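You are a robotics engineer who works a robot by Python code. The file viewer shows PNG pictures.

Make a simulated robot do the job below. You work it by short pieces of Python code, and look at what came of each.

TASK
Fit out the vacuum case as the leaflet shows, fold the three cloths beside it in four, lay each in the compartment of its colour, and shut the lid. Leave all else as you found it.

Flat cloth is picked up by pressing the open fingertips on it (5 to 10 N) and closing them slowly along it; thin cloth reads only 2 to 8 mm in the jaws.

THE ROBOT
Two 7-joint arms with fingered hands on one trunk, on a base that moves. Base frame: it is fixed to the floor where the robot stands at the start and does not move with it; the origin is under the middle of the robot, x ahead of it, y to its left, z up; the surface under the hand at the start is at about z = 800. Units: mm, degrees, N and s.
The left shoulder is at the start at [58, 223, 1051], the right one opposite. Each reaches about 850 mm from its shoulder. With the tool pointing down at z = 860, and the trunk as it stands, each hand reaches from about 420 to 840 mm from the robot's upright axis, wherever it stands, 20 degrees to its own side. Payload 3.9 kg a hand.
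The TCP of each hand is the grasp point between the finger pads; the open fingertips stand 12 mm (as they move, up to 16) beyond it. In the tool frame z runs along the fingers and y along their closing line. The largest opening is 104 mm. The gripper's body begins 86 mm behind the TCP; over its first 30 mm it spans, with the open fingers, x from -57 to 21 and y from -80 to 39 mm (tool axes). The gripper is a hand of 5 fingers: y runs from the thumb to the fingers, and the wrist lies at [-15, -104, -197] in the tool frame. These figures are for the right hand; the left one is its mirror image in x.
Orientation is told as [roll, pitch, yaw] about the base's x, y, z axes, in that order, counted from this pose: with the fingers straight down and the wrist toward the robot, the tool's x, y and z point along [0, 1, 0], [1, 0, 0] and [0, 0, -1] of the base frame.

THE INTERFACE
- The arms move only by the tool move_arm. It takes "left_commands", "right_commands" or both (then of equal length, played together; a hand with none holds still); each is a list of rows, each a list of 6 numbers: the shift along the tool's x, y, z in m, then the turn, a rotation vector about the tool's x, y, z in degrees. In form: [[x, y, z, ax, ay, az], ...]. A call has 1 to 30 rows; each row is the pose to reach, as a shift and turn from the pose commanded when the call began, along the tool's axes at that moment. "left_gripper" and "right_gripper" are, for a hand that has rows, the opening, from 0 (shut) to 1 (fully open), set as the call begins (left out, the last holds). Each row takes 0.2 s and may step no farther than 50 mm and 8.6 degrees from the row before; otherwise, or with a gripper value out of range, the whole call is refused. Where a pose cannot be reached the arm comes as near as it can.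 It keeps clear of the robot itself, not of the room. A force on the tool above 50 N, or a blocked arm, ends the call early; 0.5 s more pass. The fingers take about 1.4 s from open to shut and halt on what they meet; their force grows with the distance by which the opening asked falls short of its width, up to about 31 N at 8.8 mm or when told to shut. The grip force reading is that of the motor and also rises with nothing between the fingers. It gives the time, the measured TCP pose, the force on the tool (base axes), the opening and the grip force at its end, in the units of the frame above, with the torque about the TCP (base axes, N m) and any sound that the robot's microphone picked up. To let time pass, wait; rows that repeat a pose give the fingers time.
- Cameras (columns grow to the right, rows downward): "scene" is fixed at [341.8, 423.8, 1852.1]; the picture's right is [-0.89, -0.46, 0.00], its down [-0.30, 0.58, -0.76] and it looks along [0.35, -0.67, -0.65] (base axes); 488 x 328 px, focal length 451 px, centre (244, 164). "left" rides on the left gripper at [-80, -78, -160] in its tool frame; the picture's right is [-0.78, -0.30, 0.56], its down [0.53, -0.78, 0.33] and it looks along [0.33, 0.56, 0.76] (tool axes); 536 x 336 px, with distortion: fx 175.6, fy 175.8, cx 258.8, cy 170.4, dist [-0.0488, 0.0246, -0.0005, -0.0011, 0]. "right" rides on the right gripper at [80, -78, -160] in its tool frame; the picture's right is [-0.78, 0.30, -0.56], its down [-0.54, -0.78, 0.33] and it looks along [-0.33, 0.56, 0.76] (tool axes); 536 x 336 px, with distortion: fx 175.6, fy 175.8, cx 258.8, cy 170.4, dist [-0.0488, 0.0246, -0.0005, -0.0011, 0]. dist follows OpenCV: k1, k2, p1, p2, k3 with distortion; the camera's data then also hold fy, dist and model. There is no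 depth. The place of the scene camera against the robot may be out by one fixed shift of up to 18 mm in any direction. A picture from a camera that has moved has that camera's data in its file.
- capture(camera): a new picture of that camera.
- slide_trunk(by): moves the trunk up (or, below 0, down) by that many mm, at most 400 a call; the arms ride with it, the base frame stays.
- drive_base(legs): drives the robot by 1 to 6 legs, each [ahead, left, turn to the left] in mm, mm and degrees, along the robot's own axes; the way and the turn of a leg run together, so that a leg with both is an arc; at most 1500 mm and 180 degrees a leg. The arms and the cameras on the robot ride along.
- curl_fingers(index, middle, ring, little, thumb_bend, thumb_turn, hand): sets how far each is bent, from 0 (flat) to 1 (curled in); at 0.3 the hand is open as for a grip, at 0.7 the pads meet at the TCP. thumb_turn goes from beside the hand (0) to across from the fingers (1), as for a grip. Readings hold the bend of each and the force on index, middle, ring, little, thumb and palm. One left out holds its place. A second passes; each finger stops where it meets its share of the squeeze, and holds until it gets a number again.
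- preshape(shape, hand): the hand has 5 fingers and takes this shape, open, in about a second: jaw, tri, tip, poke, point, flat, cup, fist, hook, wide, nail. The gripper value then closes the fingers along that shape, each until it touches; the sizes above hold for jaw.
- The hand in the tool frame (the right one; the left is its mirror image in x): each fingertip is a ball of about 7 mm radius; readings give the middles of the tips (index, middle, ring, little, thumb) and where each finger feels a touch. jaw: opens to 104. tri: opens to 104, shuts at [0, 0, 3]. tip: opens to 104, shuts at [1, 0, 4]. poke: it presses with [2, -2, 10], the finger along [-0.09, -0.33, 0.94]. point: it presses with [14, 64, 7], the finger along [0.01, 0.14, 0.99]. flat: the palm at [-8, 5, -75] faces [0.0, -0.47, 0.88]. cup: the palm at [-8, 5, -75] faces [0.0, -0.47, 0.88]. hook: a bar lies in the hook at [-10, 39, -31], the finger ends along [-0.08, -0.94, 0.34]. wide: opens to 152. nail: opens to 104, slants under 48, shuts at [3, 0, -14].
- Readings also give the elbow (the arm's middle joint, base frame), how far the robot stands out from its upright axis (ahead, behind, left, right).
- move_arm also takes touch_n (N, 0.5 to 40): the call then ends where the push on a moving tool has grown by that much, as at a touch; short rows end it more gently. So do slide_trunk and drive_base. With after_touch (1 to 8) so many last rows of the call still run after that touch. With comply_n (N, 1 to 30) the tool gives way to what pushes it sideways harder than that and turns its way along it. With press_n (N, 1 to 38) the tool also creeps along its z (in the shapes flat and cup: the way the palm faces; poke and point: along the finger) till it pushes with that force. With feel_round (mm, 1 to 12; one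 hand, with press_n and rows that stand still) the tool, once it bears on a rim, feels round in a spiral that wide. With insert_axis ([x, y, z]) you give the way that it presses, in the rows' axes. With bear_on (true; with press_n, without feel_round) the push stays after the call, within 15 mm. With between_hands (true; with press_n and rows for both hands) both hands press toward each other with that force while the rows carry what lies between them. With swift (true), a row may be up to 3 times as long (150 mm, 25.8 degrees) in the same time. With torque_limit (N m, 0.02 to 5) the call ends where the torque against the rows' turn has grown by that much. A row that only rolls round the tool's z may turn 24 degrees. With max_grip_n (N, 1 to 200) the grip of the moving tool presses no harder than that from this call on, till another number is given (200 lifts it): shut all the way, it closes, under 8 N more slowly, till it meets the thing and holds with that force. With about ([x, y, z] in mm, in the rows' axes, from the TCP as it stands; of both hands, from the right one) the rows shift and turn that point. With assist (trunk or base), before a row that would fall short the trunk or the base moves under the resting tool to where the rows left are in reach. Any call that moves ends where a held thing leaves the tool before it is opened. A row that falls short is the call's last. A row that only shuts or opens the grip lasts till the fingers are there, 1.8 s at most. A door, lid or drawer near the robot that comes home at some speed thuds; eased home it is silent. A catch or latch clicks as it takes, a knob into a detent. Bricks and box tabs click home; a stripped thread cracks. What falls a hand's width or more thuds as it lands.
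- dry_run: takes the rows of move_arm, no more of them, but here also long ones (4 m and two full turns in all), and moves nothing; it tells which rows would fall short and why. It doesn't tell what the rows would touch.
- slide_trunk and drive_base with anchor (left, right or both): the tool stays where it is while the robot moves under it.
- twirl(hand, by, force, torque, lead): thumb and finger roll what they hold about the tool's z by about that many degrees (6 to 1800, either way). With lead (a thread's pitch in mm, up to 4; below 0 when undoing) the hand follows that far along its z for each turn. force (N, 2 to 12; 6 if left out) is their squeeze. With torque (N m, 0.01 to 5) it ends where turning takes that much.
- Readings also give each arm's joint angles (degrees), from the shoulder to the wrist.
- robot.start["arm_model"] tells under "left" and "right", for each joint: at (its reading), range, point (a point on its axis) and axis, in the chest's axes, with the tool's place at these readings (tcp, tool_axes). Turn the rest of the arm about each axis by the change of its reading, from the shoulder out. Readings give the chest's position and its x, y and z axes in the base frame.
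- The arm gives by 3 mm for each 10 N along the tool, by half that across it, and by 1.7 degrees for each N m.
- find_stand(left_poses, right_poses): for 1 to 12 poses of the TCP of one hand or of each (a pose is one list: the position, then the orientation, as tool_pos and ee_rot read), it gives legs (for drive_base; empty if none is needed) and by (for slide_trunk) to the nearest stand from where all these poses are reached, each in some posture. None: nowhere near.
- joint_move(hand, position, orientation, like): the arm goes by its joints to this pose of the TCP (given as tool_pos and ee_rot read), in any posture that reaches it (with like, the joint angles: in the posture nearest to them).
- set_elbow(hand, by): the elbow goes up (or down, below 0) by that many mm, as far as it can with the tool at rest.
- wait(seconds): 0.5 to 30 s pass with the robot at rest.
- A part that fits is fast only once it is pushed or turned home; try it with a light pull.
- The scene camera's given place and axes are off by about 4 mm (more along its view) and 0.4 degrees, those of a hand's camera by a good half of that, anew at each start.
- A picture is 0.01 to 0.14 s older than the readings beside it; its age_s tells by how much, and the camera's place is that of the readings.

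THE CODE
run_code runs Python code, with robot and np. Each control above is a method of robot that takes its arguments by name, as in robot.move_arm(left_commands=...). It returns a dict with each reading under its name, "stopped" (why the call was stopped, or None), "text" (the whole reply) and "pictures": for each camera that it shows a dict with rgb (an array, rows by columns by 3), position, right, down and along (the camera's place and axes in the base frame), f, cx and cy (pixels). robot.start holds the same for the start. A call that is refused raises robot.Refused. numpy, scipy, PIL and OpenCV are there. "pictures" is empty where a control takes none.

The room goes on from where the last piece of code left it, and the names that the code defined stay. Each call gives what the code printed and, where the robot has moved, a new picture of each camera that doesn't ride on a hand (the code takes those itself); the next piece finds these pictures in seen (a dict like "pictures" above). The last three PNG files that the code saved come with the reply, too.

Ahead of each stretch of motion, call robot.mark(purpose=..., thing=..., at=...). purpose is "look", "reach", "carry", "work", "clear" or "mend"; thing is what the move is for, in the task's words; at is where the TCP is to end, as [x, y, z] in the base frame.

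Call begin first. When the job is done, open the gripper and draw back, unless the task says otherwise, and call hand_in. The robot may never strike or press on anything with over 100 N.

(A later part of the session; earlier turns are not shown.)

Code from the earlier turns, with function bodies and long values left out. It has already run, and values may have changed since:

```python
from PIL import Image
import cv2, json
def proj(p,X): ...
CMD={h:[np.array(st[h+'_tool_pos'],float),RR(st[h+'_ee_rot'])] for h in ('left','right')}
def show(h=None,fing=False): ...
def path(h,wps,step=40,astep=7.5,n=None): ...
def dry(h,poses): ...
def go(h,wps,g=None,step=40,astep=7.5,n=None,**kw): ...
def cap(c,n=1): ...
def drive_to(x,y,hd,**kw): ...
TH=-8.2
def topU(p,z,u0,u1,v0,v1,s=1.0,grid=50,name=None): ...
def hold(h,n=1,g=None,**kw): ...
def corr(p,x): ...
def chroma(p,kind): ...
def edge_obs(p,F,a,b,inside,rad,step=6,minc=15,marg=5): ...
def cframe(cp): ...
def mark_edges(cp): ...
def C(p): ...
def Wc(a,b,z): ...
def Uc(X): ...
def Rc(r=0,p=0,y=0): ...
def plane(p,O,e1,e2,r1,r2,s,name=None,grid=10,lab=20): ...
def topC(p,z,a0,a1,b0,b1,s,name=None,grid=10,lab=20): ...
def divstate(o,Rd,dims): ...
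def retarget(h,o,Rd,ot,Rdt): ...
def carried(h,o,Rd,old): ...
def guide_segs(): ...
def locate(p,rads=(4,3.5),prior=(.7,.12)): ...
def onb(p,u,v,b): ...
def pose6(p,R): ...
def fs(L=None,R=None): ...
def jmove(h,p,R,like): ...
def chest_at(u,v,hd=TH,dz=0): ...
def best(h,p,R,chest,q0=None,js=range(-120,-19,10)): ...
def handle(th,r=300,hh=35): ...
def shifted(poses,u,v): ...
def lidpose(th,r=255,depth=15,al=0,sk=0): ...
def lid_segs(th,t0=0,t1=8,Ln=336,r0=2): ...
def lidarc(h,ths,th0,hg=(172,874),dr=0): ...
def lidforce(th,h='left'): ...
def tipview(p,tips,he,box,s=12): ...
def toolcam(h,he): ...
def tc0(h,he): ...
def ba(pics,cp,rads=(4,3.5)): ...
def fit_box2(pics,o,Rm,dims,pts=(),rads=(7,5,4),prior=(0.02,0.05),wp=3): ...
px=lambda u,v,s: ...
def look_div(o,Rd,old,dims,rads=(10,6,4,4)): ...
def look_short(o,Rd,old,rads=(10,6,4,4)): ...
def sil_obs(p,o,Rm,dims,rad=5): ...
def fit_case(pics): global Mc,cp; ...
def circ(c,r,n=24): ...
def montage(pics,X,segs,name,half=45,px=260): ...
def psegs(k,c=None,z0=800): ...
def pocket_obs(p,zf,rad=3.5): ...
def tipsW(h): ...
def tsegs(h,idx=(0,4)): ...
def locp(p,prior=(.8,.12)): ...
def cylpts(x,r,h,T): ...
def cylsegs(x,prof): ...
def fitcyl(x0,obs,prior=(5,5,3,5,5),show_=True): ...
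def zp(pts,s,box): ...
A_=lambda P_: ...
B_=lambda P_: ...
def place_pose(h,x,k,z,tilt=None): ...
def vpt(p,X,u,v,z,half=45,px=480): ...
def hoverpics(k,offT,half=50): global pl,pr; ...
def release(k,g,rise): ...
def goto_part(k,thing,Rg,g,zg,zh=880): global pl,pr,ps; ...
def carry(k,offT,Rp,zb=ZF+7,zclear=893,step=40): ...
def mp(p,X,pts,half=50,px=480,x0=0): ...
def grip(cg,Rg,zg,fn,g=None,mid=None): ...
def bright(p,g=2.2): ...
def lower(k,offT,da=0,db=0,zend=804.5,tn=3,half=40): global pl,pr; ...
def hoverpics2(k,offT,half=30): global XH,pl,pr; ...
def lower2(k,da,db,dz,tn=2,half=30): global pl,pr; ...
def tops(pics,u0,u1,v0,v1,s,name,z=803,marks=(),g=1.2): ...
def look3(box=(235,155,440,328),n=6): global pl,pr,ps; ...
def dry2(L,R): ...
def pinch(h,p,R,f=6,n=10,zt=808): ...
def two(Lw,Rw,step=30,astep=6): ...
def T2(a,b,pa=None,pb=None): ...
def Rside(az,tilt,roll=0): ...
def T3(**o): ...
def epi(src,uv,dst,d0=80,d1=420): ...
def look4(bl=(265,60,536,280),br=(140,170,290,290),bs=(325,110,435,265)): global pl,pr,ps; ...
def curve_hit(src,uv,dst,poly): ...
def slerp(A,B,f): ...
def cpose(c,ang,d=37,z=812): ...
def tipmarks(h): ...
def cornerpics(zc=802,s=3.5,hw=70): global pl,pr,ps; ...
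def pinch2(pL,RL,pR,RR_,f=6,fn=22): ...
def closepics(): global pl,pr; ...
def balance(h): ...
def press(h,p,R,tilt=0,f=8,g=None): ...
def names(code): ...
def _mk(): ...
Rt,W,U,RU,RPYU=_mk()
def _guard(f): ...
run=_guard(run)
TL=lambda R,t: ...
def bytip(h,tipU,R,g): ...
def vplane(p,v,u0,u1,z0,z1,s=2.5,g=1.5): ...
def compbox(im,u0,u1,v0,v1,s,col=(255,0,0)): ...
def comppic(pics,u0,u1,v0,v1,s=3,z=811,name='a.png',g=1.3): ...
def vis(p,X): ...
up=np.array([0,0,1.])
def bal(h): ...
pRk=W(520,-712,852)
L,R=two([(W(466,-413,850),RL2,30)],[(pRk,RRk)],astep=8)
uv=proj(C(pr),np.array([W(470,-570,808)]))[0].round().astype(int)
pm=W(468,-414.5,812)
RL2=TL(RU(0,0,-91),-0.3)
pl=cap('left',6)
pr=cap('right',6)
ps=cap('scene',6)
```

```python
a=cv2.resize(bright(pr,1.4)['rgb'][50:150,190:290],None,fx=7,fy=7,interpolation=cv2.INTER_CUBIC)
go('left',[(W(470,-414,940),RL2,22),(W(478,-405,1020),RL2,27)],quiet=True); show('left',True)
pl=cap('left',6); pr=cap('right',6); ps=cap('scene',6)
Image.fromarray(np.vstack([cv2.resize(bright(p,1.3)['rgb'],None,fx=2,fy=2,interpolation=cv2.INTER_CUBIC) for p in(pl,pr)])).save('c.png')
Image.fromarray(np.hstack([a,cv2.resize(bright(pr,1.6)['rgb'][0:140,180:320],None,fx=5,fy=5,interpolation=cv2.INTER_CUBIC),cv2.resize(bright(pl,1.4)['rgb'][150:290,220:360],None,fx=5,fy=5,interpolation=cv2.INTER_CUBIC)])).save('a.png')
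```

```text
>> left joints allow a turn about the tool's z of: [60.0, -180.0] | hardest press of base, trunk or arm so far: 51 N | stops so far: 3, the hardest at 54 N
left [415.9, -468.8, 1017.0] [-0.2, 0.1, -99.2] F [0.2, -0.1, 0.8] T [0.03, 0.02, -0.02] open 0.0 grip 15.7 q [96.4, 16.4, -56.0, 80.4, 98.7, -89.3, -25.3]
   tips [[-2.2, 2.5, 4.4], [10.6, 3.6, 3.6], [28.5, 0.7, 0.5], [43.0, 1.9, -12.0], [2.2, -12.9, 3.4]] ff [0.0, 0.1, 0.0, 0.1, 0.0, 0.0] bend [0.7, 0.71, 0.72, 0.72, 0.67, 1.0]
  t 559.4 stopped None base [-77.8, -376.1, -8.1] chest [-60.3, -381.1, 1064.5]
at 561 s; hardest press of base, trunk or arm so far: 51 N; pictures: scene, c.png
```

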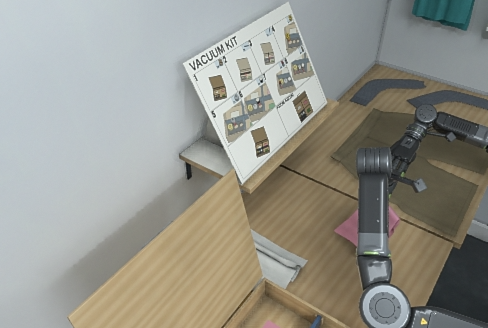

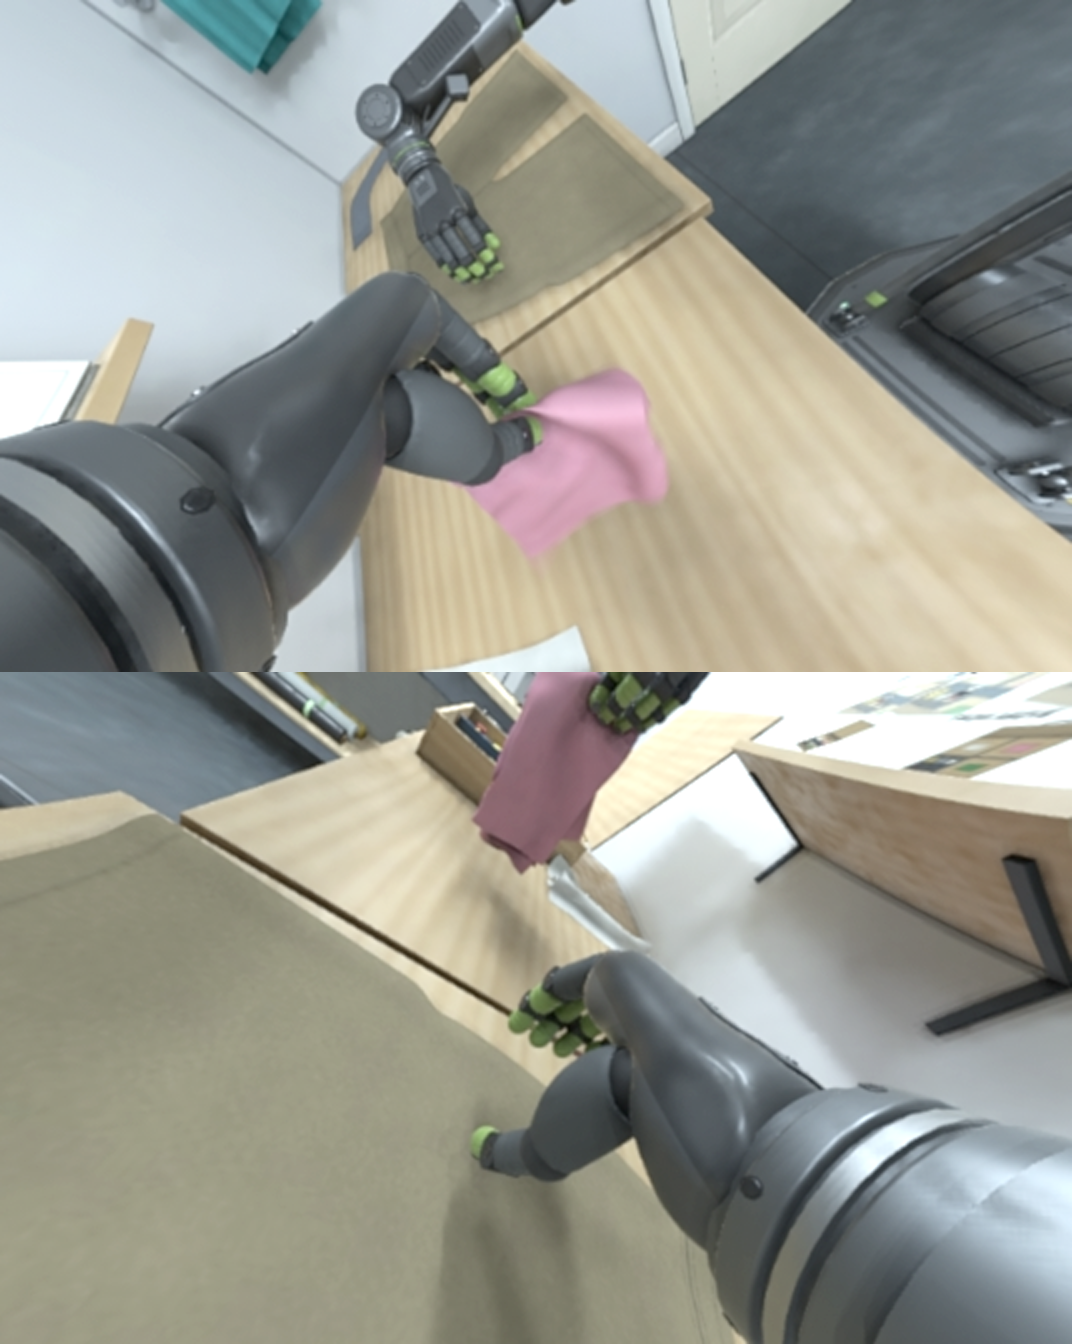

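```python
Image.fromarray(np.hstack([cv2.resize(bright(pr,1.7)['rgb'][0:120,210:330],None,fx=7,fy=7,interpolation=cv2.INTER_CUBIC),cv2.resize(bright(pl,1.3)['rgb'][170:290,225:345],None,fx=7,fy=7,interpolation=cv2.INTER_CUBIC)])).save('a.png')
Image.fromarray(np.hstack([vplane(pr,-420,370,600,800,1040,g=1.8),vplane(pl,-385,370,600,800,1040),vplane(ps,-385,370,600,800,1040)])).save('b.png')
```

```text
at 561 s; hardest press of base, trunk or arm so far: 51 N; pictures: a.png, b.png
```

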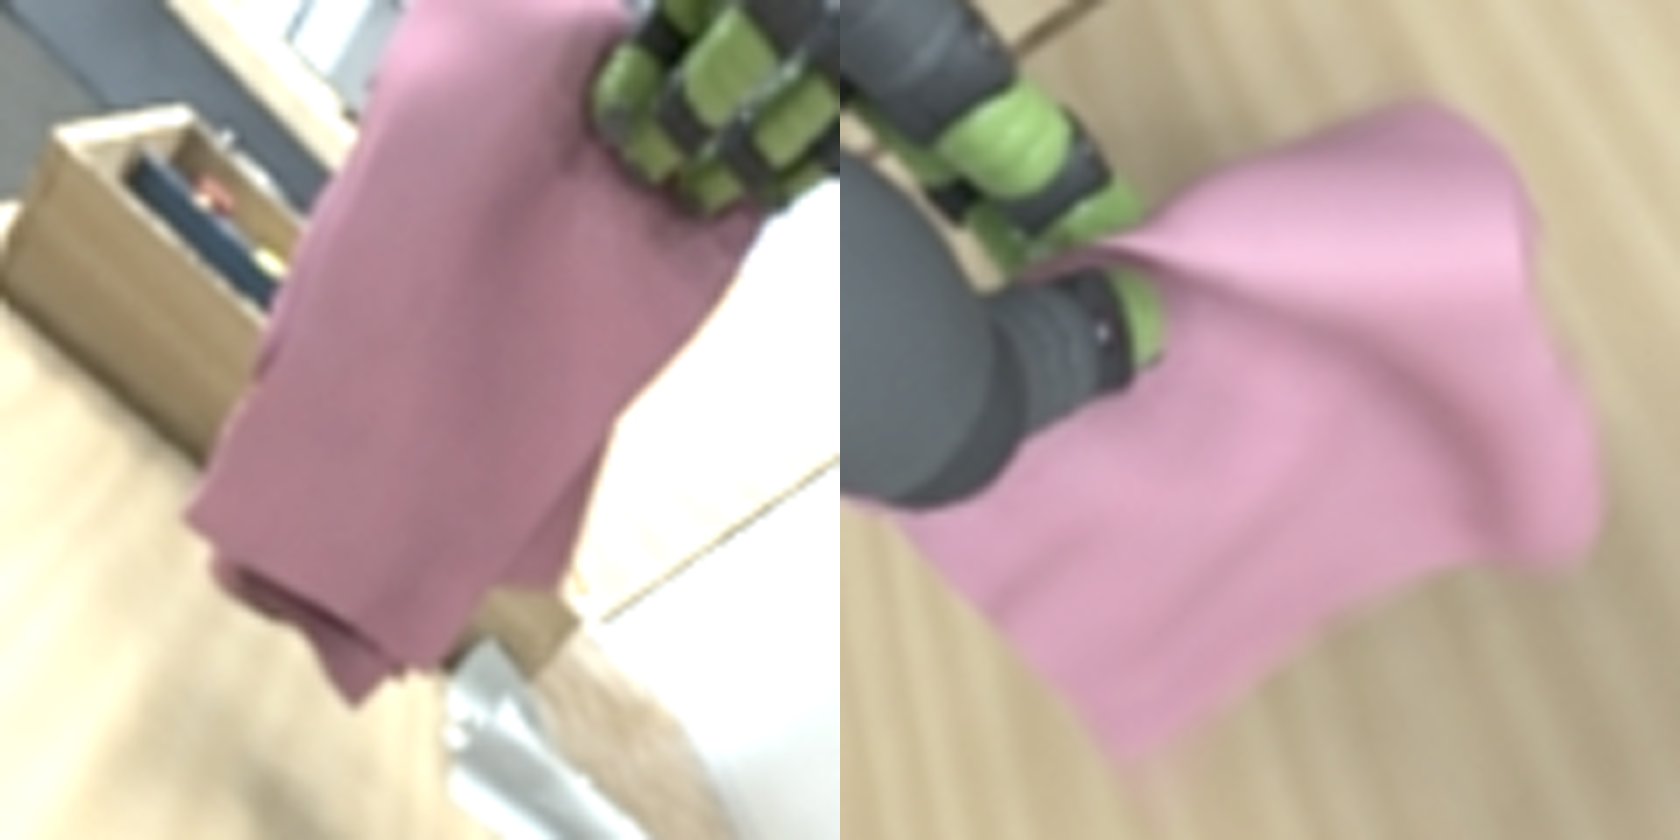

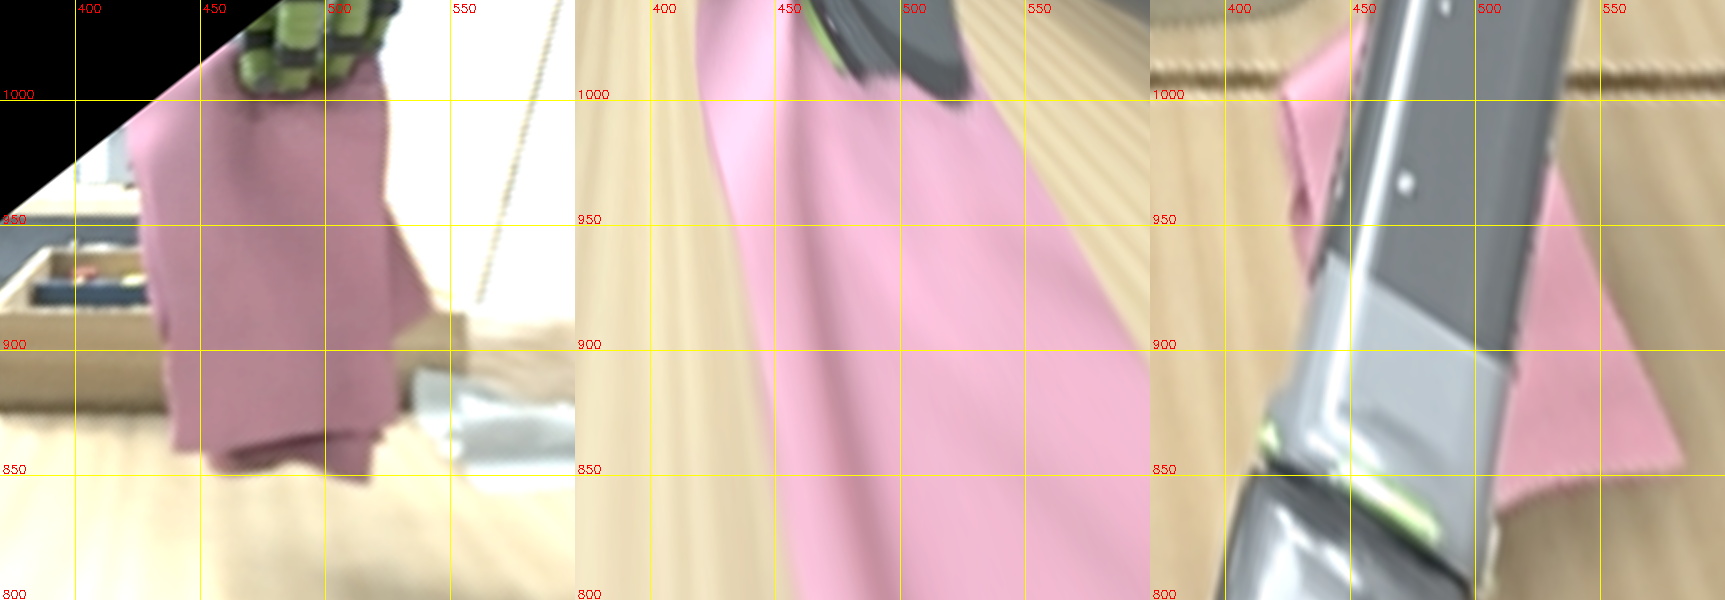

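```python
print(T3(l=(266.4,278.6),r=(290.7,84.3),s=(334.5,231.5)))
print(T3(l=(330,250),r=(240.5,81)),T3(l=(330,250),r=(260.7,101)))
Rl=RU(0,0,-90)
for b in [(-25,-385),(-25,-250),(0,-250),(20,-200)]:
    ch=chest_at(*b); print(b,[best('left',W(u,v,z),Rl,ch)[0] for u,v,z in[(560,-200,1030),(560,-55,978),(560,55,832),(560,270,832)]])
wp=[(W(530,-300,1030),Rl,40),(W(555,-200,1030),Rl,40),(W(556,-120,1020),Rl,35),(W(556,-55,978),Rl,28),(W(556,-5,928),Rl,22),(W(556,32,890),Rl,15),(W(556,55,835),Rl,15)]
print(dry('left',path('left',wp))[:700])
```

```text
(array([ 567., -344.,  904.]), array([2.3, 3.1, 3.9]))
(array([ 467., -351.,  834.]), array([6.5, 6.5])) (array([ 505., -357.,  822.]), array([27.8, 27.8]))
(-25, -385) [26, 22, -999, -999]
(-25, -250) [34, 30, 33, -999]
(0, -250) [35, 33, 36, -999]
(20, -200) [37, 37, 40, 21]
every row is in reach
left fingertips at the last pose, as now bent (base frame): [[557.0, -25.0, 830.0], [570.0, -28.0, 830.0], [587.0, -27.0, 834.0], [602.0, -32.0, 846.0], [563.0, -11.0, 831.0]]
at 561 s; hardest press of base, trunk or arm so far: 51 N; pictures: scene
```

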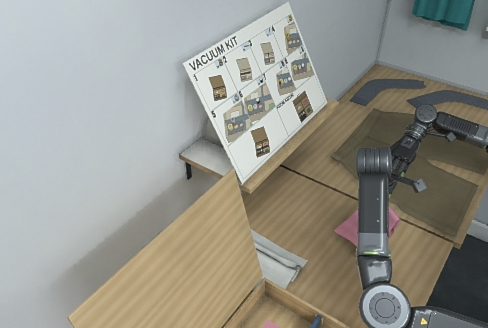

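```python
robot.mark(purpose='carry',thing='pink cloth',at=list(map(float,W(553,55,835))))
b=W(-20,-280,0); drive_to(b[0],b[1],TH)
Lw=[(W(545,-205,1030),Rl,35),(W(552,-120,1018),Rl,28),(W(553,-55,978),Rl,22),(W(553,-8,932),Rl,18)]
Rw=[(W(530,-560,900),RU(0,0,70)),(W(540,-500,920),RU(0,0,60)),(W(545,-460,925),RU(0,0,55)),(W(550,-440,925),RU(0,0,50))]
L,R=two(Lw,Rw,astep=8); print(len(L),dry2(L,R)[:100])
run(L=L,R=R,quiet=True); show(None,True)
pl=cap('left',6); pr=cap('right',6); ps=cap('scene',6)
Image.fromarray(np.vstack([cv2.resize(bright(p,1.3)['rgb'],None,fx=2,fy=2,interpolation=cv2.INTER_CUBIC) for p in(pl,pr)])).save('c.png')
Image.fromarray(cv2.resize(bright(ps,1.3)['rgb'][208:328,200:380],None,fx=5,fy=5,interpolation=cv2.INTER_CUBIC)).save('a.png')
```

```text
left [433.9, -368.2, 1015.4] [-0.2, 0.2, -99.3] F [-0.5, -0.6, 0.1] T [0.06, 0.01, -0.02] open 0.0 grip 15.7 q [96.3, 16.4, -56.0, 80.4, 98.6, -89.3, -25.3]
right [431.8, -681.0, 850.3] [0.0, -18.0, 76.6] F [0.0, 0.3, 0.0] T [0.01, -0.01, 0.02] open 57.3 grip 0.0 q [77.3, 56.4, -61.8, 62.8, 129.3, -85.2, -82.6]
  t 563.2 stopped None base [-61.8, -273.5, -8.2] chest [-43.3, -280.2, 1065.2]
16 every row is in reach
left fingertips at the last pose, as now bent (base frame): [[544.0, -89.0, 92
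  >> left joints allow a turn about the tool's z of: [30.0, -240.0] | right joints allow a turn about the tool's z of: [190.0, -90.0] | hardest press of base, trunk or arm so far: 51 N | stops so far: 3, the hardest at 54 N
left [544.9, -86.1, 932.6] [0.1, 0.0, -98.3] F [0.3, 0.9, 0.1] T [0.01, -0.01, -0.01] open 0.0 grip 16.1 q [86.9, 41.4, -50.1, 63.6, 102.5, -100.4, -65.2]
   tips [[-2.2, 2.5, 4.4], [10.6, 3.6, 3.6], [28.5, 0.7, 0.5], [43.0, 1.9, -12.0], [2.2, -12.9, 3.4]] ff [0.1, 0.0, 0.0, 0.1, 0.0, 0.1] bend [0.7, 0.71, 0.72, 0.72, 0.67, 1.0]
right [481.0, -512.5, 924.3] [-0.1, 0.2, 41.7] F [0.2, -0.2, -0.6] T [-0.01, 0.04, 0.03] open 57.3 grip 0.1 q [95.5, 46.0, -73.5, 93.2, 90.4, -67.2, -3.6]
   tips [[6.3, 36.2, 3.9], [-11.3, 35.7, 4.0], [-27.8, 37.3, -0.5], [-42.7, 38.8, -12.3], [0.1, -37.0, 3.0]] ff [0.0, 0.0, 0.0, 0.0, 0.0, 0.0] bend [0.48, 0.48, 0.48, 0.47, 0.49, 1.0]
  t 567.7 stopped None base [-61.8, -273.6, -8.3] chest [-42.6, -278.5, 1063.6]
at 568 s; hardest press of base, trunk or arm so far: 51 N; pictures: scene, c.png, a.png
```

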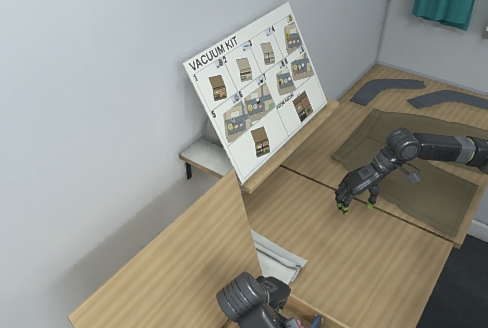

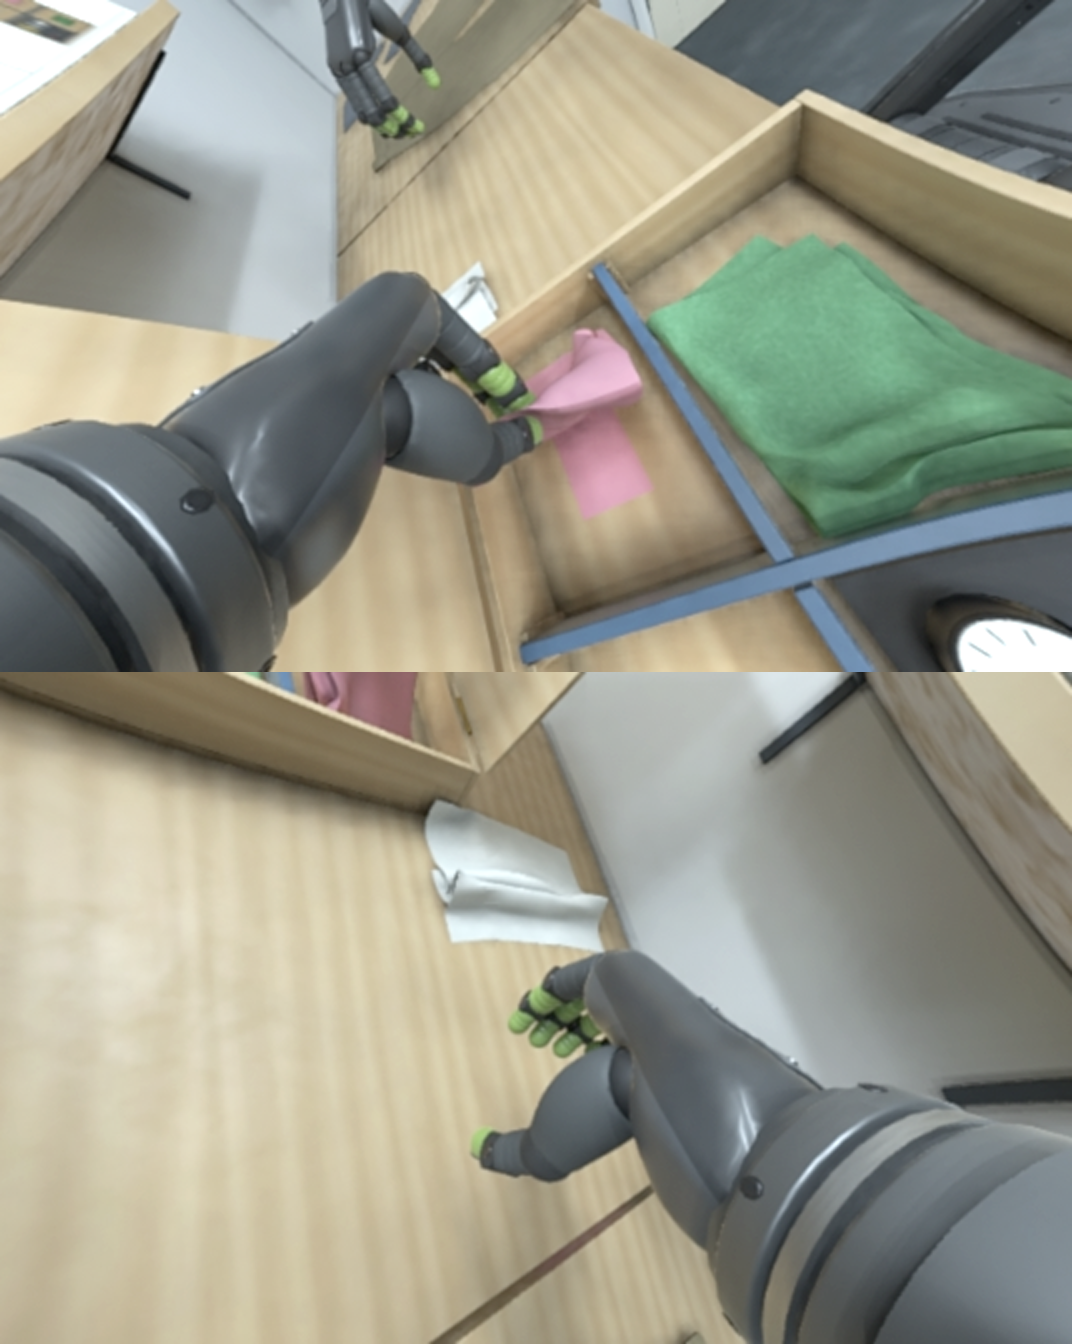

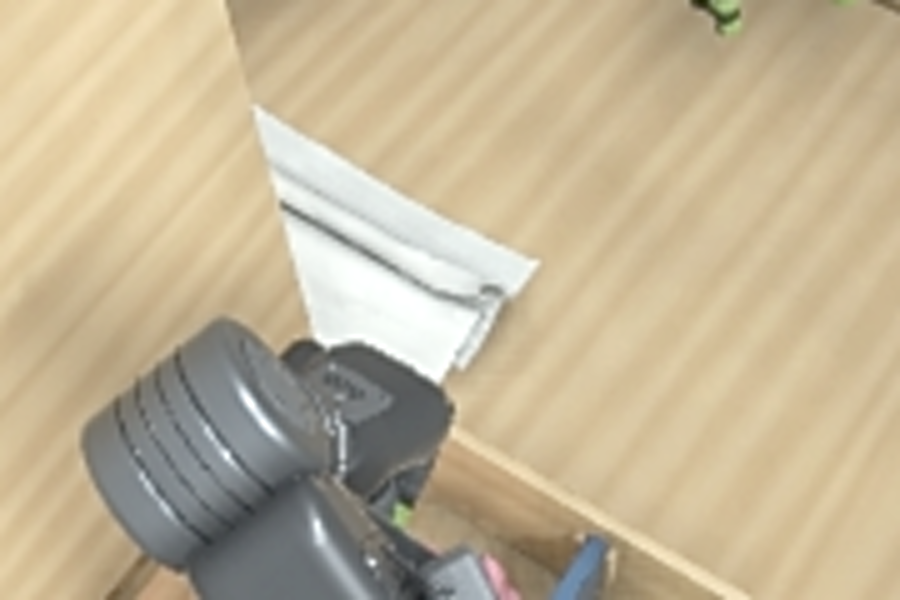

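```python
a=compbox(topU(C(bright(pl,1.3)),809,470,670,-140,120,3,name=None),470,670,-140,120,3)
go('left',[(W(555,34,892),Rl,14),(W(556,52,866),Rl,12)],quiet=True); show('left',True)
pl=cap('left',6); ps=cap('scene',6)
b=compbox(topU(C(bright(pl,1.3)),811,470,670,-140,120,3,name=None),470,670,-140,120,3)
c=compbox(topU(C(bright(ps,1.3)),811,470,670,-140,120,3,name=None),470,670,-140,120,3)
Image.fromarray(np.hstack([a,b])).save('a.png')
Image.fromarray(np.hstack([c,cv2.resize(bright(pl,1.4)['rgb'][100:250,200:350],None,fx=4,fy=4,interpolation=cv2.INTER_CUBIC)])).save('b.png')
```

```text
>> left joints allow a turn about the tool's z of: [30.0, -250.0] | hardest press of base, trunk or arm so far: 51 N | stops so far: 3, the hardest at 54 N
left [558.5, -28.5, 867.2] [0.1, 0.0, -98.3] F [0.2, -0.5, 0.0] T [-0.03, 0.0, -0.02] open 0.0 grip 15.9 q [81.1, 44.1, -49.5, 56.0, 100.6, -99.3, -78.2]
   tips [[-2.2, 2.5, 4.4], [10.6, 3.6, 3.6], [28.5, 0.7, 0.5], [43.0, 1.9, -12.0], [2.2, -12.9, 3.4]] ff [0.0, 0.1, 0.0, 0.0, 0.0, 0.0] bend [0.7, 0.71, 0.72, 0.72, 0.67, 1.0]
  t 569.9 stopped None base [-61.8, -273.6, -8.3] chest [-42.5, -278.2, 1063.6]
at 570 s; hardest press of base, trunk or arm so far: 51 N; pictures: scene, a.png, b.png
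```

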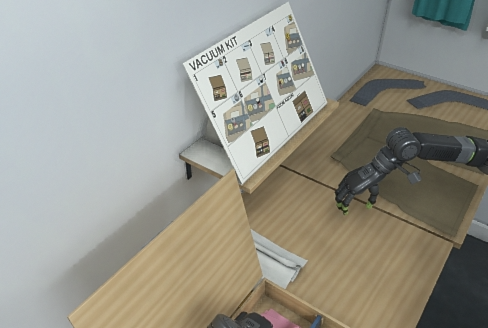

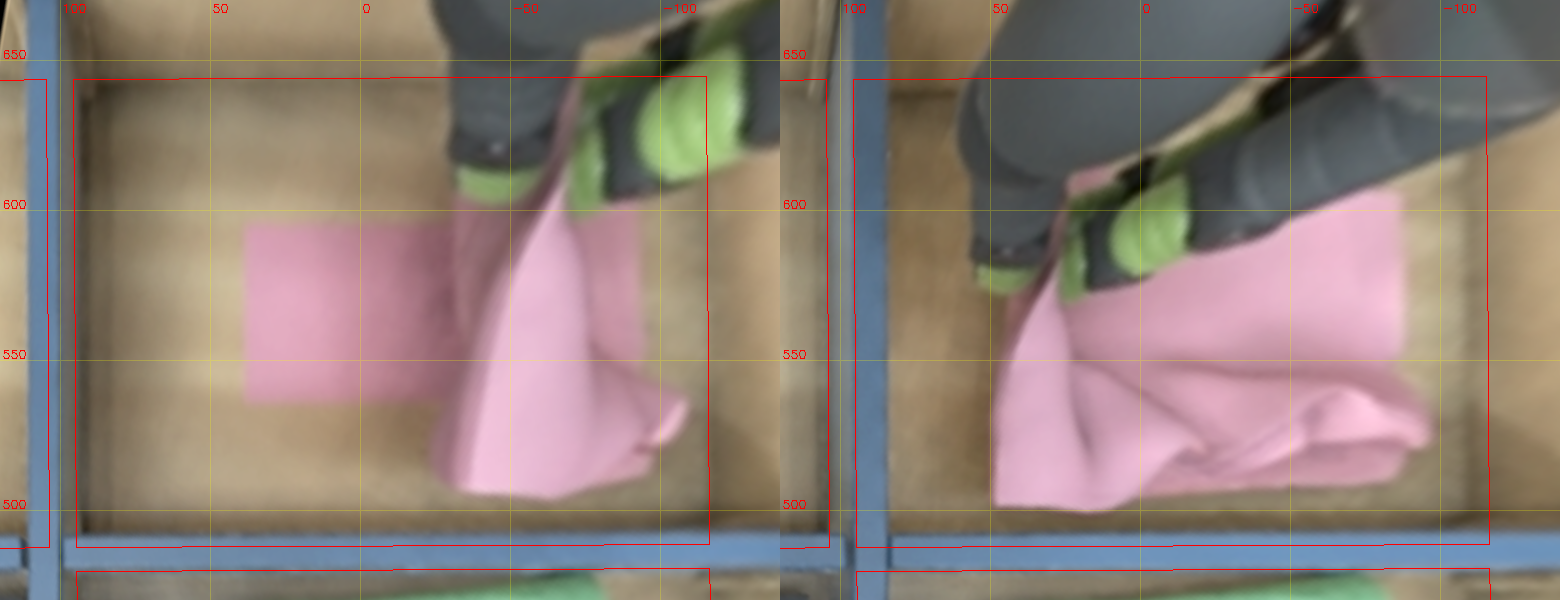

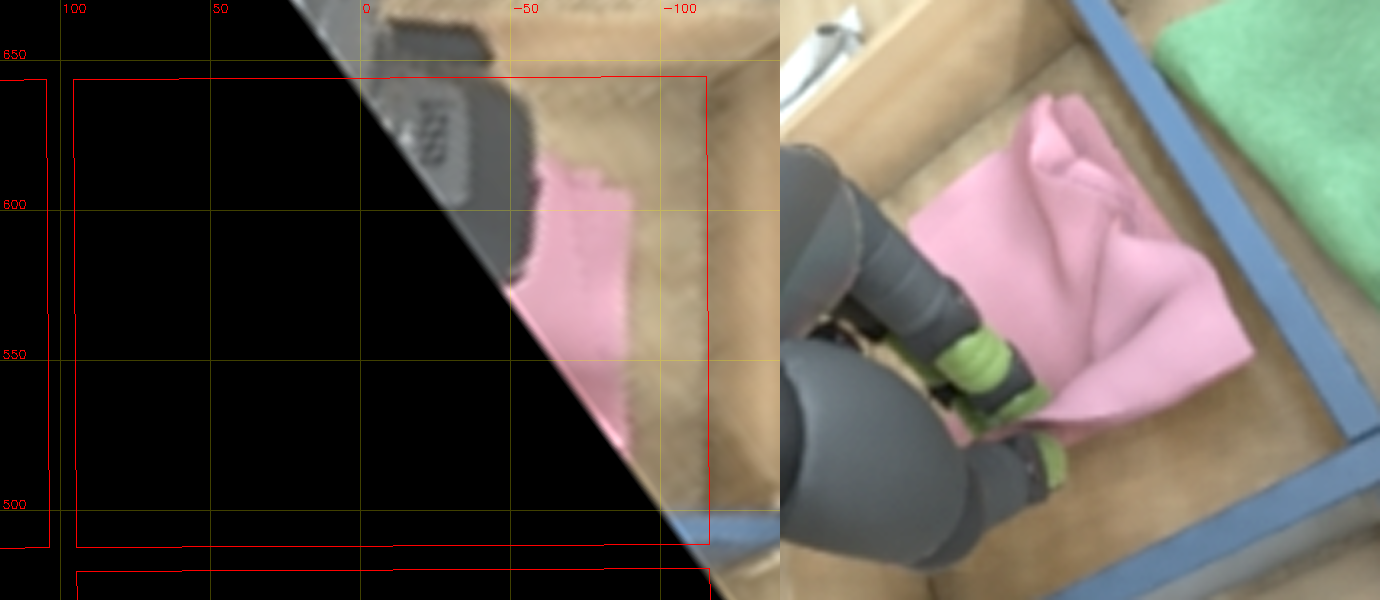

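```python
go('left',[(W(559,64,848),TL(Rl,4),10),(W(559,62,836),TL(Rl,6),8)],touch_n=4,quiet=True)
robot.mark(purpose='clear',thing='pink cloth',at=list(map(float,W(555,20,930))))
go('left',[(W(559,58,839),None)],g=0.24,n=3,quiet=True)
go('left',[(W(559,55,875),None,12),(W(556,25,925),RU(0,0,-82),25)],quiet=True); show('left')
pl=cap('left',6); ps=cap('scene',6)
comppic([pl,ps],470,670,-140,120,3,z=813)
Image.fromarray(cv2.resize(bright(pl,1.3)['rgb'][100:336,150:480],None,fx=4,fy=4,interpolation=cv2.INTER_CUBIC)).save('b.png')
```

```text
>> left joints allow a turn about the tool's z of: [40.0, -260.0] | hardest press of base, trunk or arm so far: 51 N | stops so far: 3, the hardest at 54 N
  >> left joints allow a turn about the tool's z of: [40.0, -260.0] | hardest press of base, trunk or arm so far: 51 N | stops so far: 3, the hardest at 54 N
  >> left joints allow a turn about the tool's z of: [40.0, -230.0] | hardest press of base, trunk or arm so far: 51 N | stops so far: 3, the hardest at 54 N
left [554.5, -55.5, 924.9] [-0.1, 0.1, -90.2] F [-0.7, -0.5, 0.1] T [-0.02, 0.0, -0.01] open 26.0 grip 0.2 q [85.4, 45.0, -48.8, 63.8, 101.0, -97.8, -62.0]
  t 574.7 stopped None base [-61.8, -273.6, -8.3] chest [-42.6, -278.4, 1063.3]
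at 575 s; hardest press of base, trunk or arm so far: 51 N; pictures: scene, a.png, b.png
```

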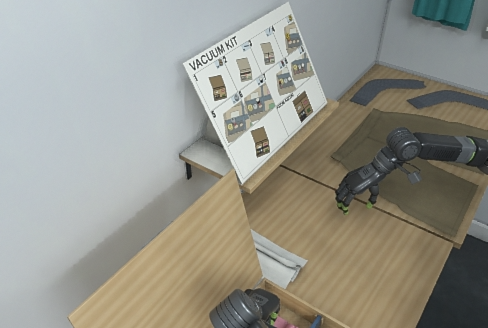

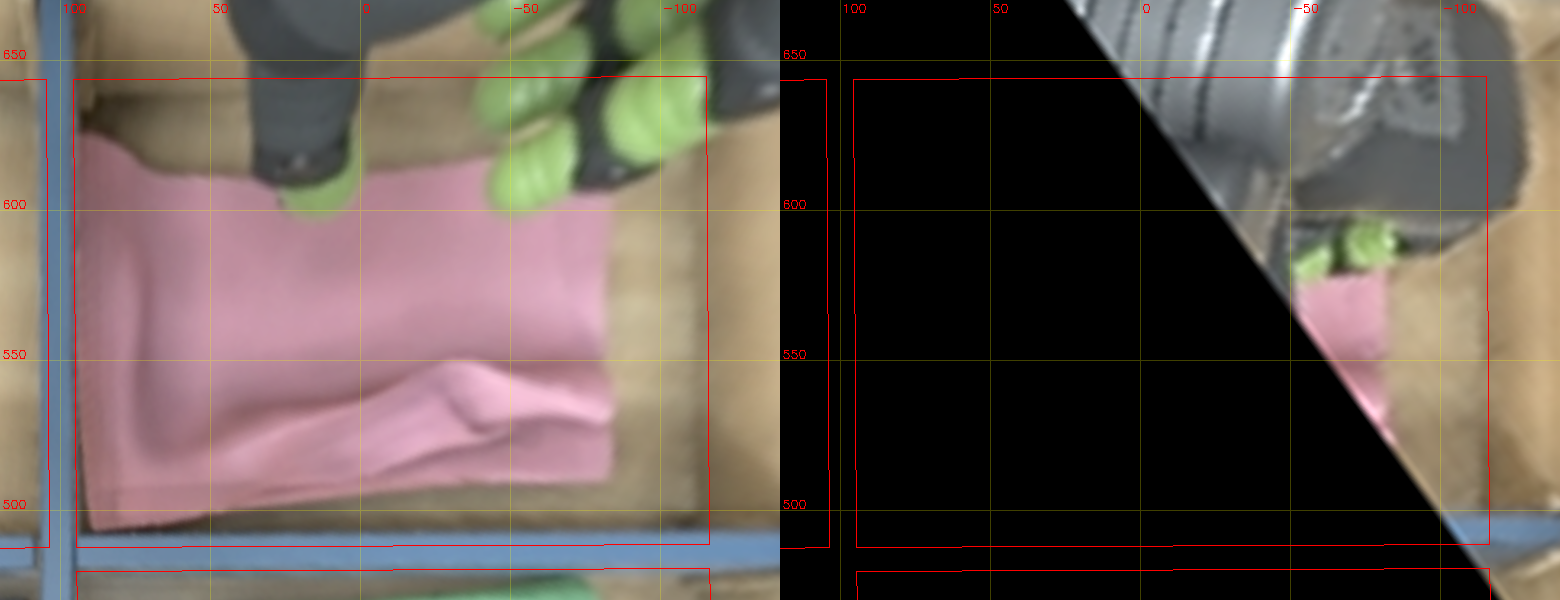

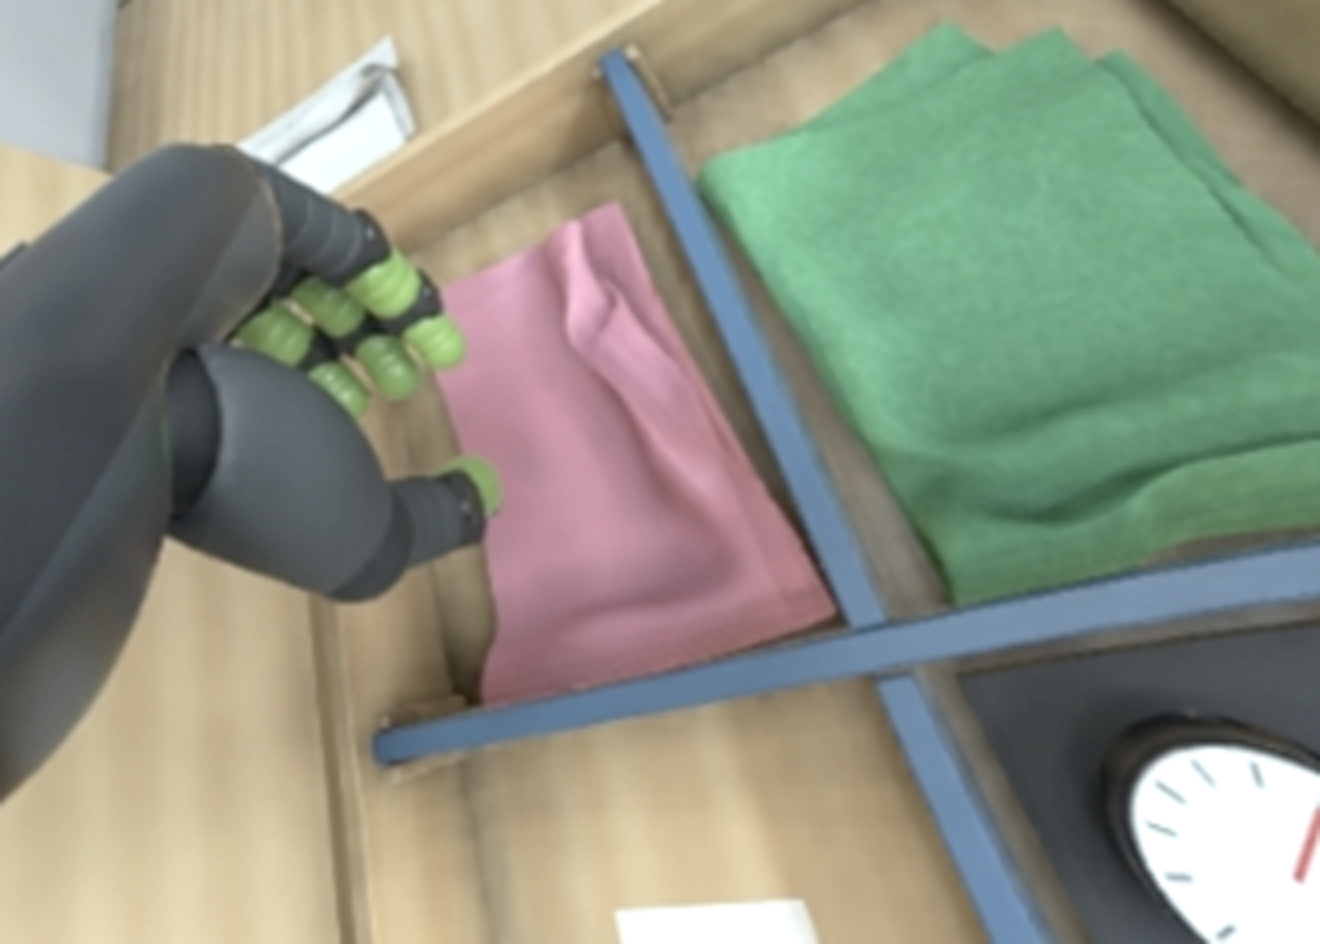

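```python
pr=cap('right',8)
tops([ps,pr],570,890,-330,-70,3,'a.png',z=803,g=0.9)
uv=proj(C(pr),np.array([W(700,-220,808)]))[0].round().astype(int); print(uv)
Image.fromarray(cv2.resize(pr['rgb'][max(uv[1]-55,0):uv[1]+45,uv[0]-65:uv[0]+65],None,fx=8,fy=8,interpolation=cv2.INTER_CUBIC)).save('b.png')
```

```text
[254 111]
at 575 s; hardest press of base, trunk or arm so far: 51 N; pictures: a.png, b.png
```

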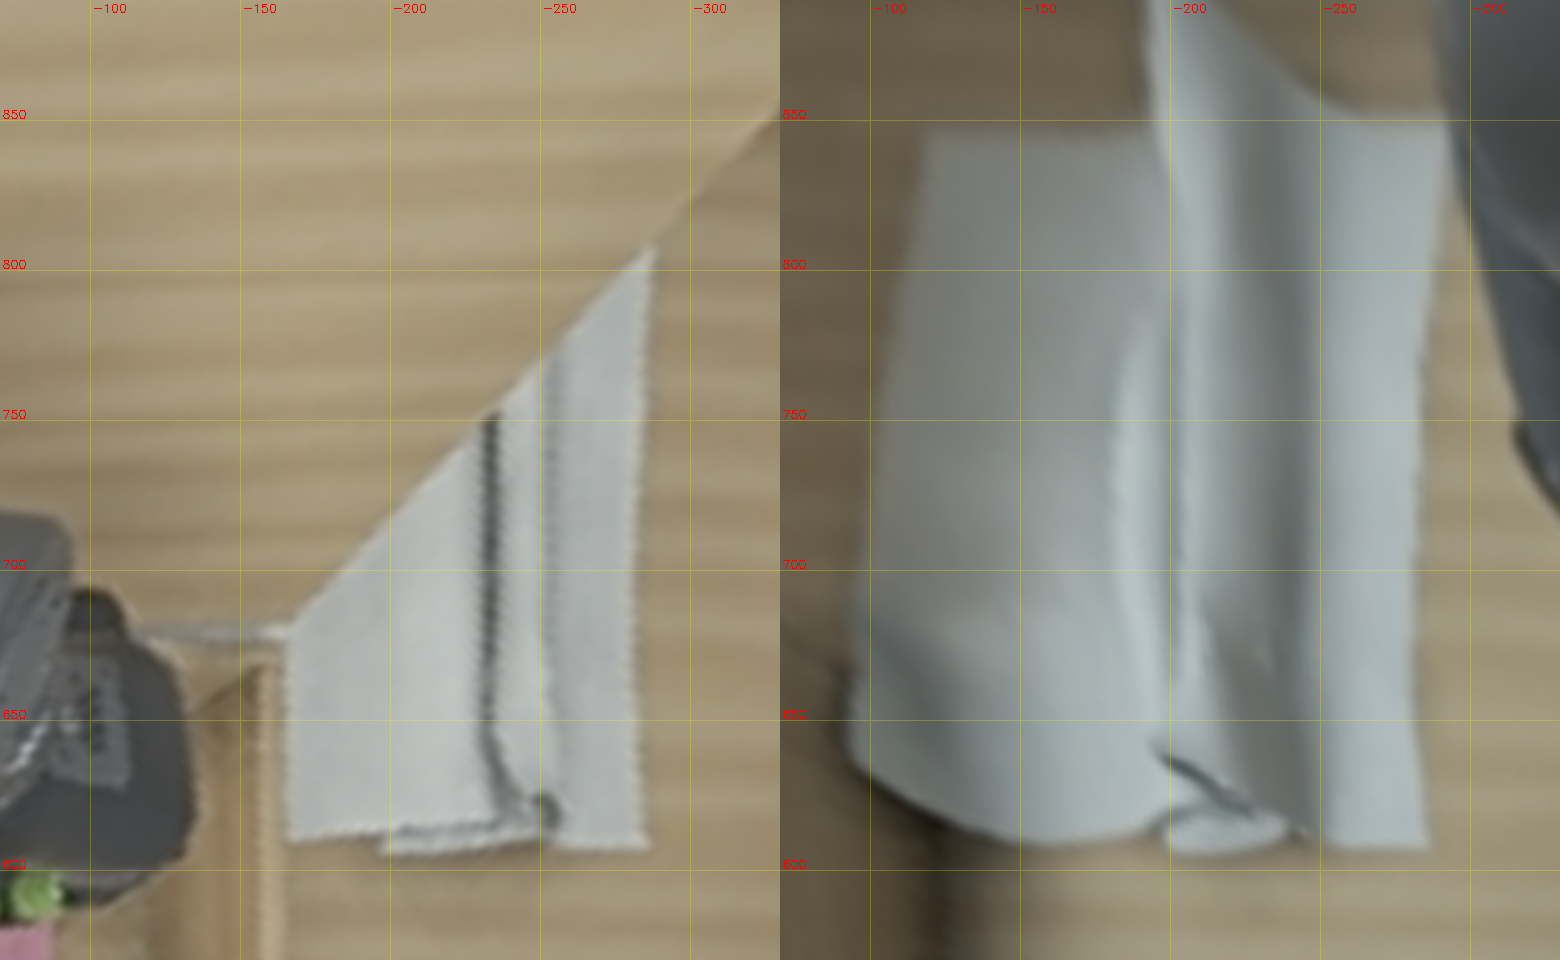

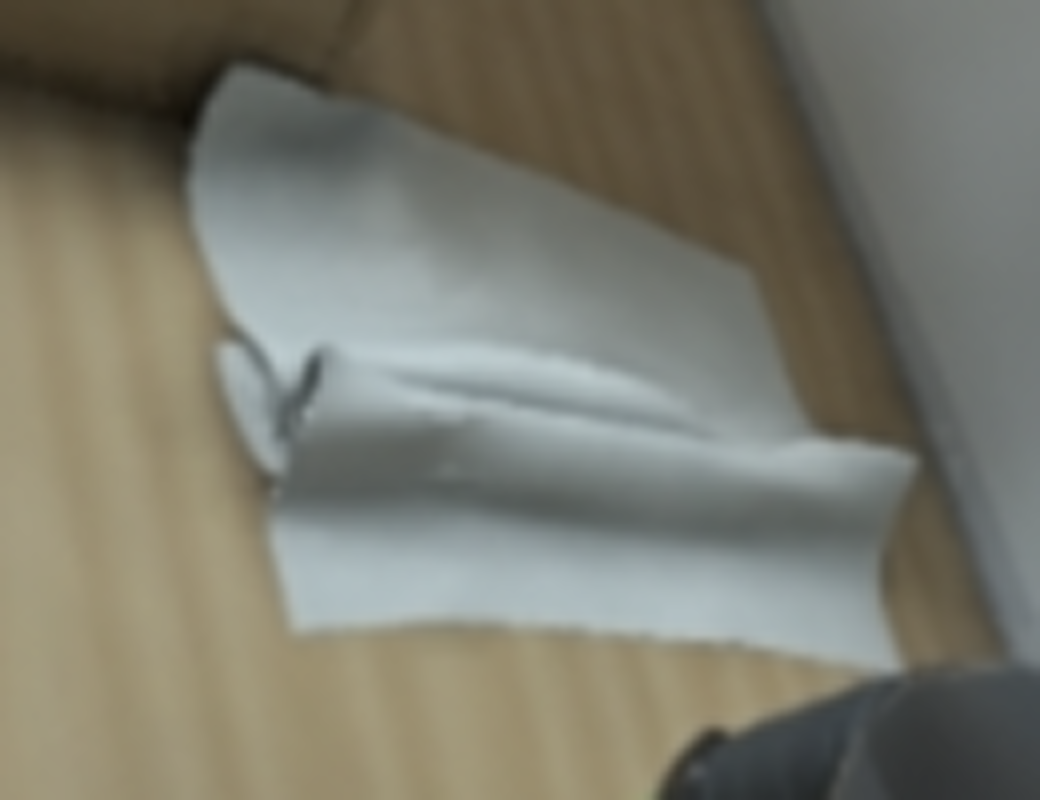

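```python
RRw=TL(RU(0,0,52),3)
pw,_=bytip('right',(703,-265,808),RRw,0.56); print(U(pw))
robot.mark(purpose='reach',thing='white cloth',at=list(map(float,pw)))
L,R=two([(W(535,-40,945),RU(0,0,-65),30),(W(520,-100,945),RU(0,0,-48),30)],[(W(625,-355,880),RU(0,0,52)),(pw+up*26,RRw)],step=30,astep=7)
print(len(L),dry2(L,R)[:100])
run(L=L,R=R,lg=0.56,quiet=True); show(None,False)
cornerpics()
Image.fromarray(np.vstack([cv2.resize(bright(p,1.1)['rgb'],None,fx=2,fy=2,interpolation=cv2.INTER_CUBIC) for p in(pl,pr)])).save('c.png')
```

```text
[ 678.95164154 -291.71982207  813.88489288]
9 every row is in reach
left fingertips at the last pose, as now bent (base frame): [[507.0, -193.0, 9
  >> left joints allow a turn about the tool's z of: [150.0, -190.0] | right joints allow a turn about the tool's z of: [90.0, -10.0] | hardest press of base, trunk or arm so far: 51 N | stops so far: 3, the hardest at 54 N
left [500.3, -173.9, 945.1] [-0.2, -0.2, -56.2] F [0.4, -0.2, 1.1] T [-0.01, -0.03, -0.03] open 57.0 grip 0.1 q [83.3, 47.7, -52.3, 100.4, 83.7, -80.0, -0.4]
right [630.7, -384.4, 840.3] [-0.1, 3.0, 44.0] F [0.8, -0.5, 0.4] T [-0.03, 0.04, -0.05] open 57.3 grip 0.1 q [93.1, 4.9, -75.8, 37.2, 88.7, -61.8, -24.1]
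  t 577.0 stopped None base [-61.8, -273.6, -8.3] chest [-41.9, -276.8, 1065.0]
at 577 s; hardest press of base, trunk or arm so far: 51 N; pictures: scene, a.png, c.png
```

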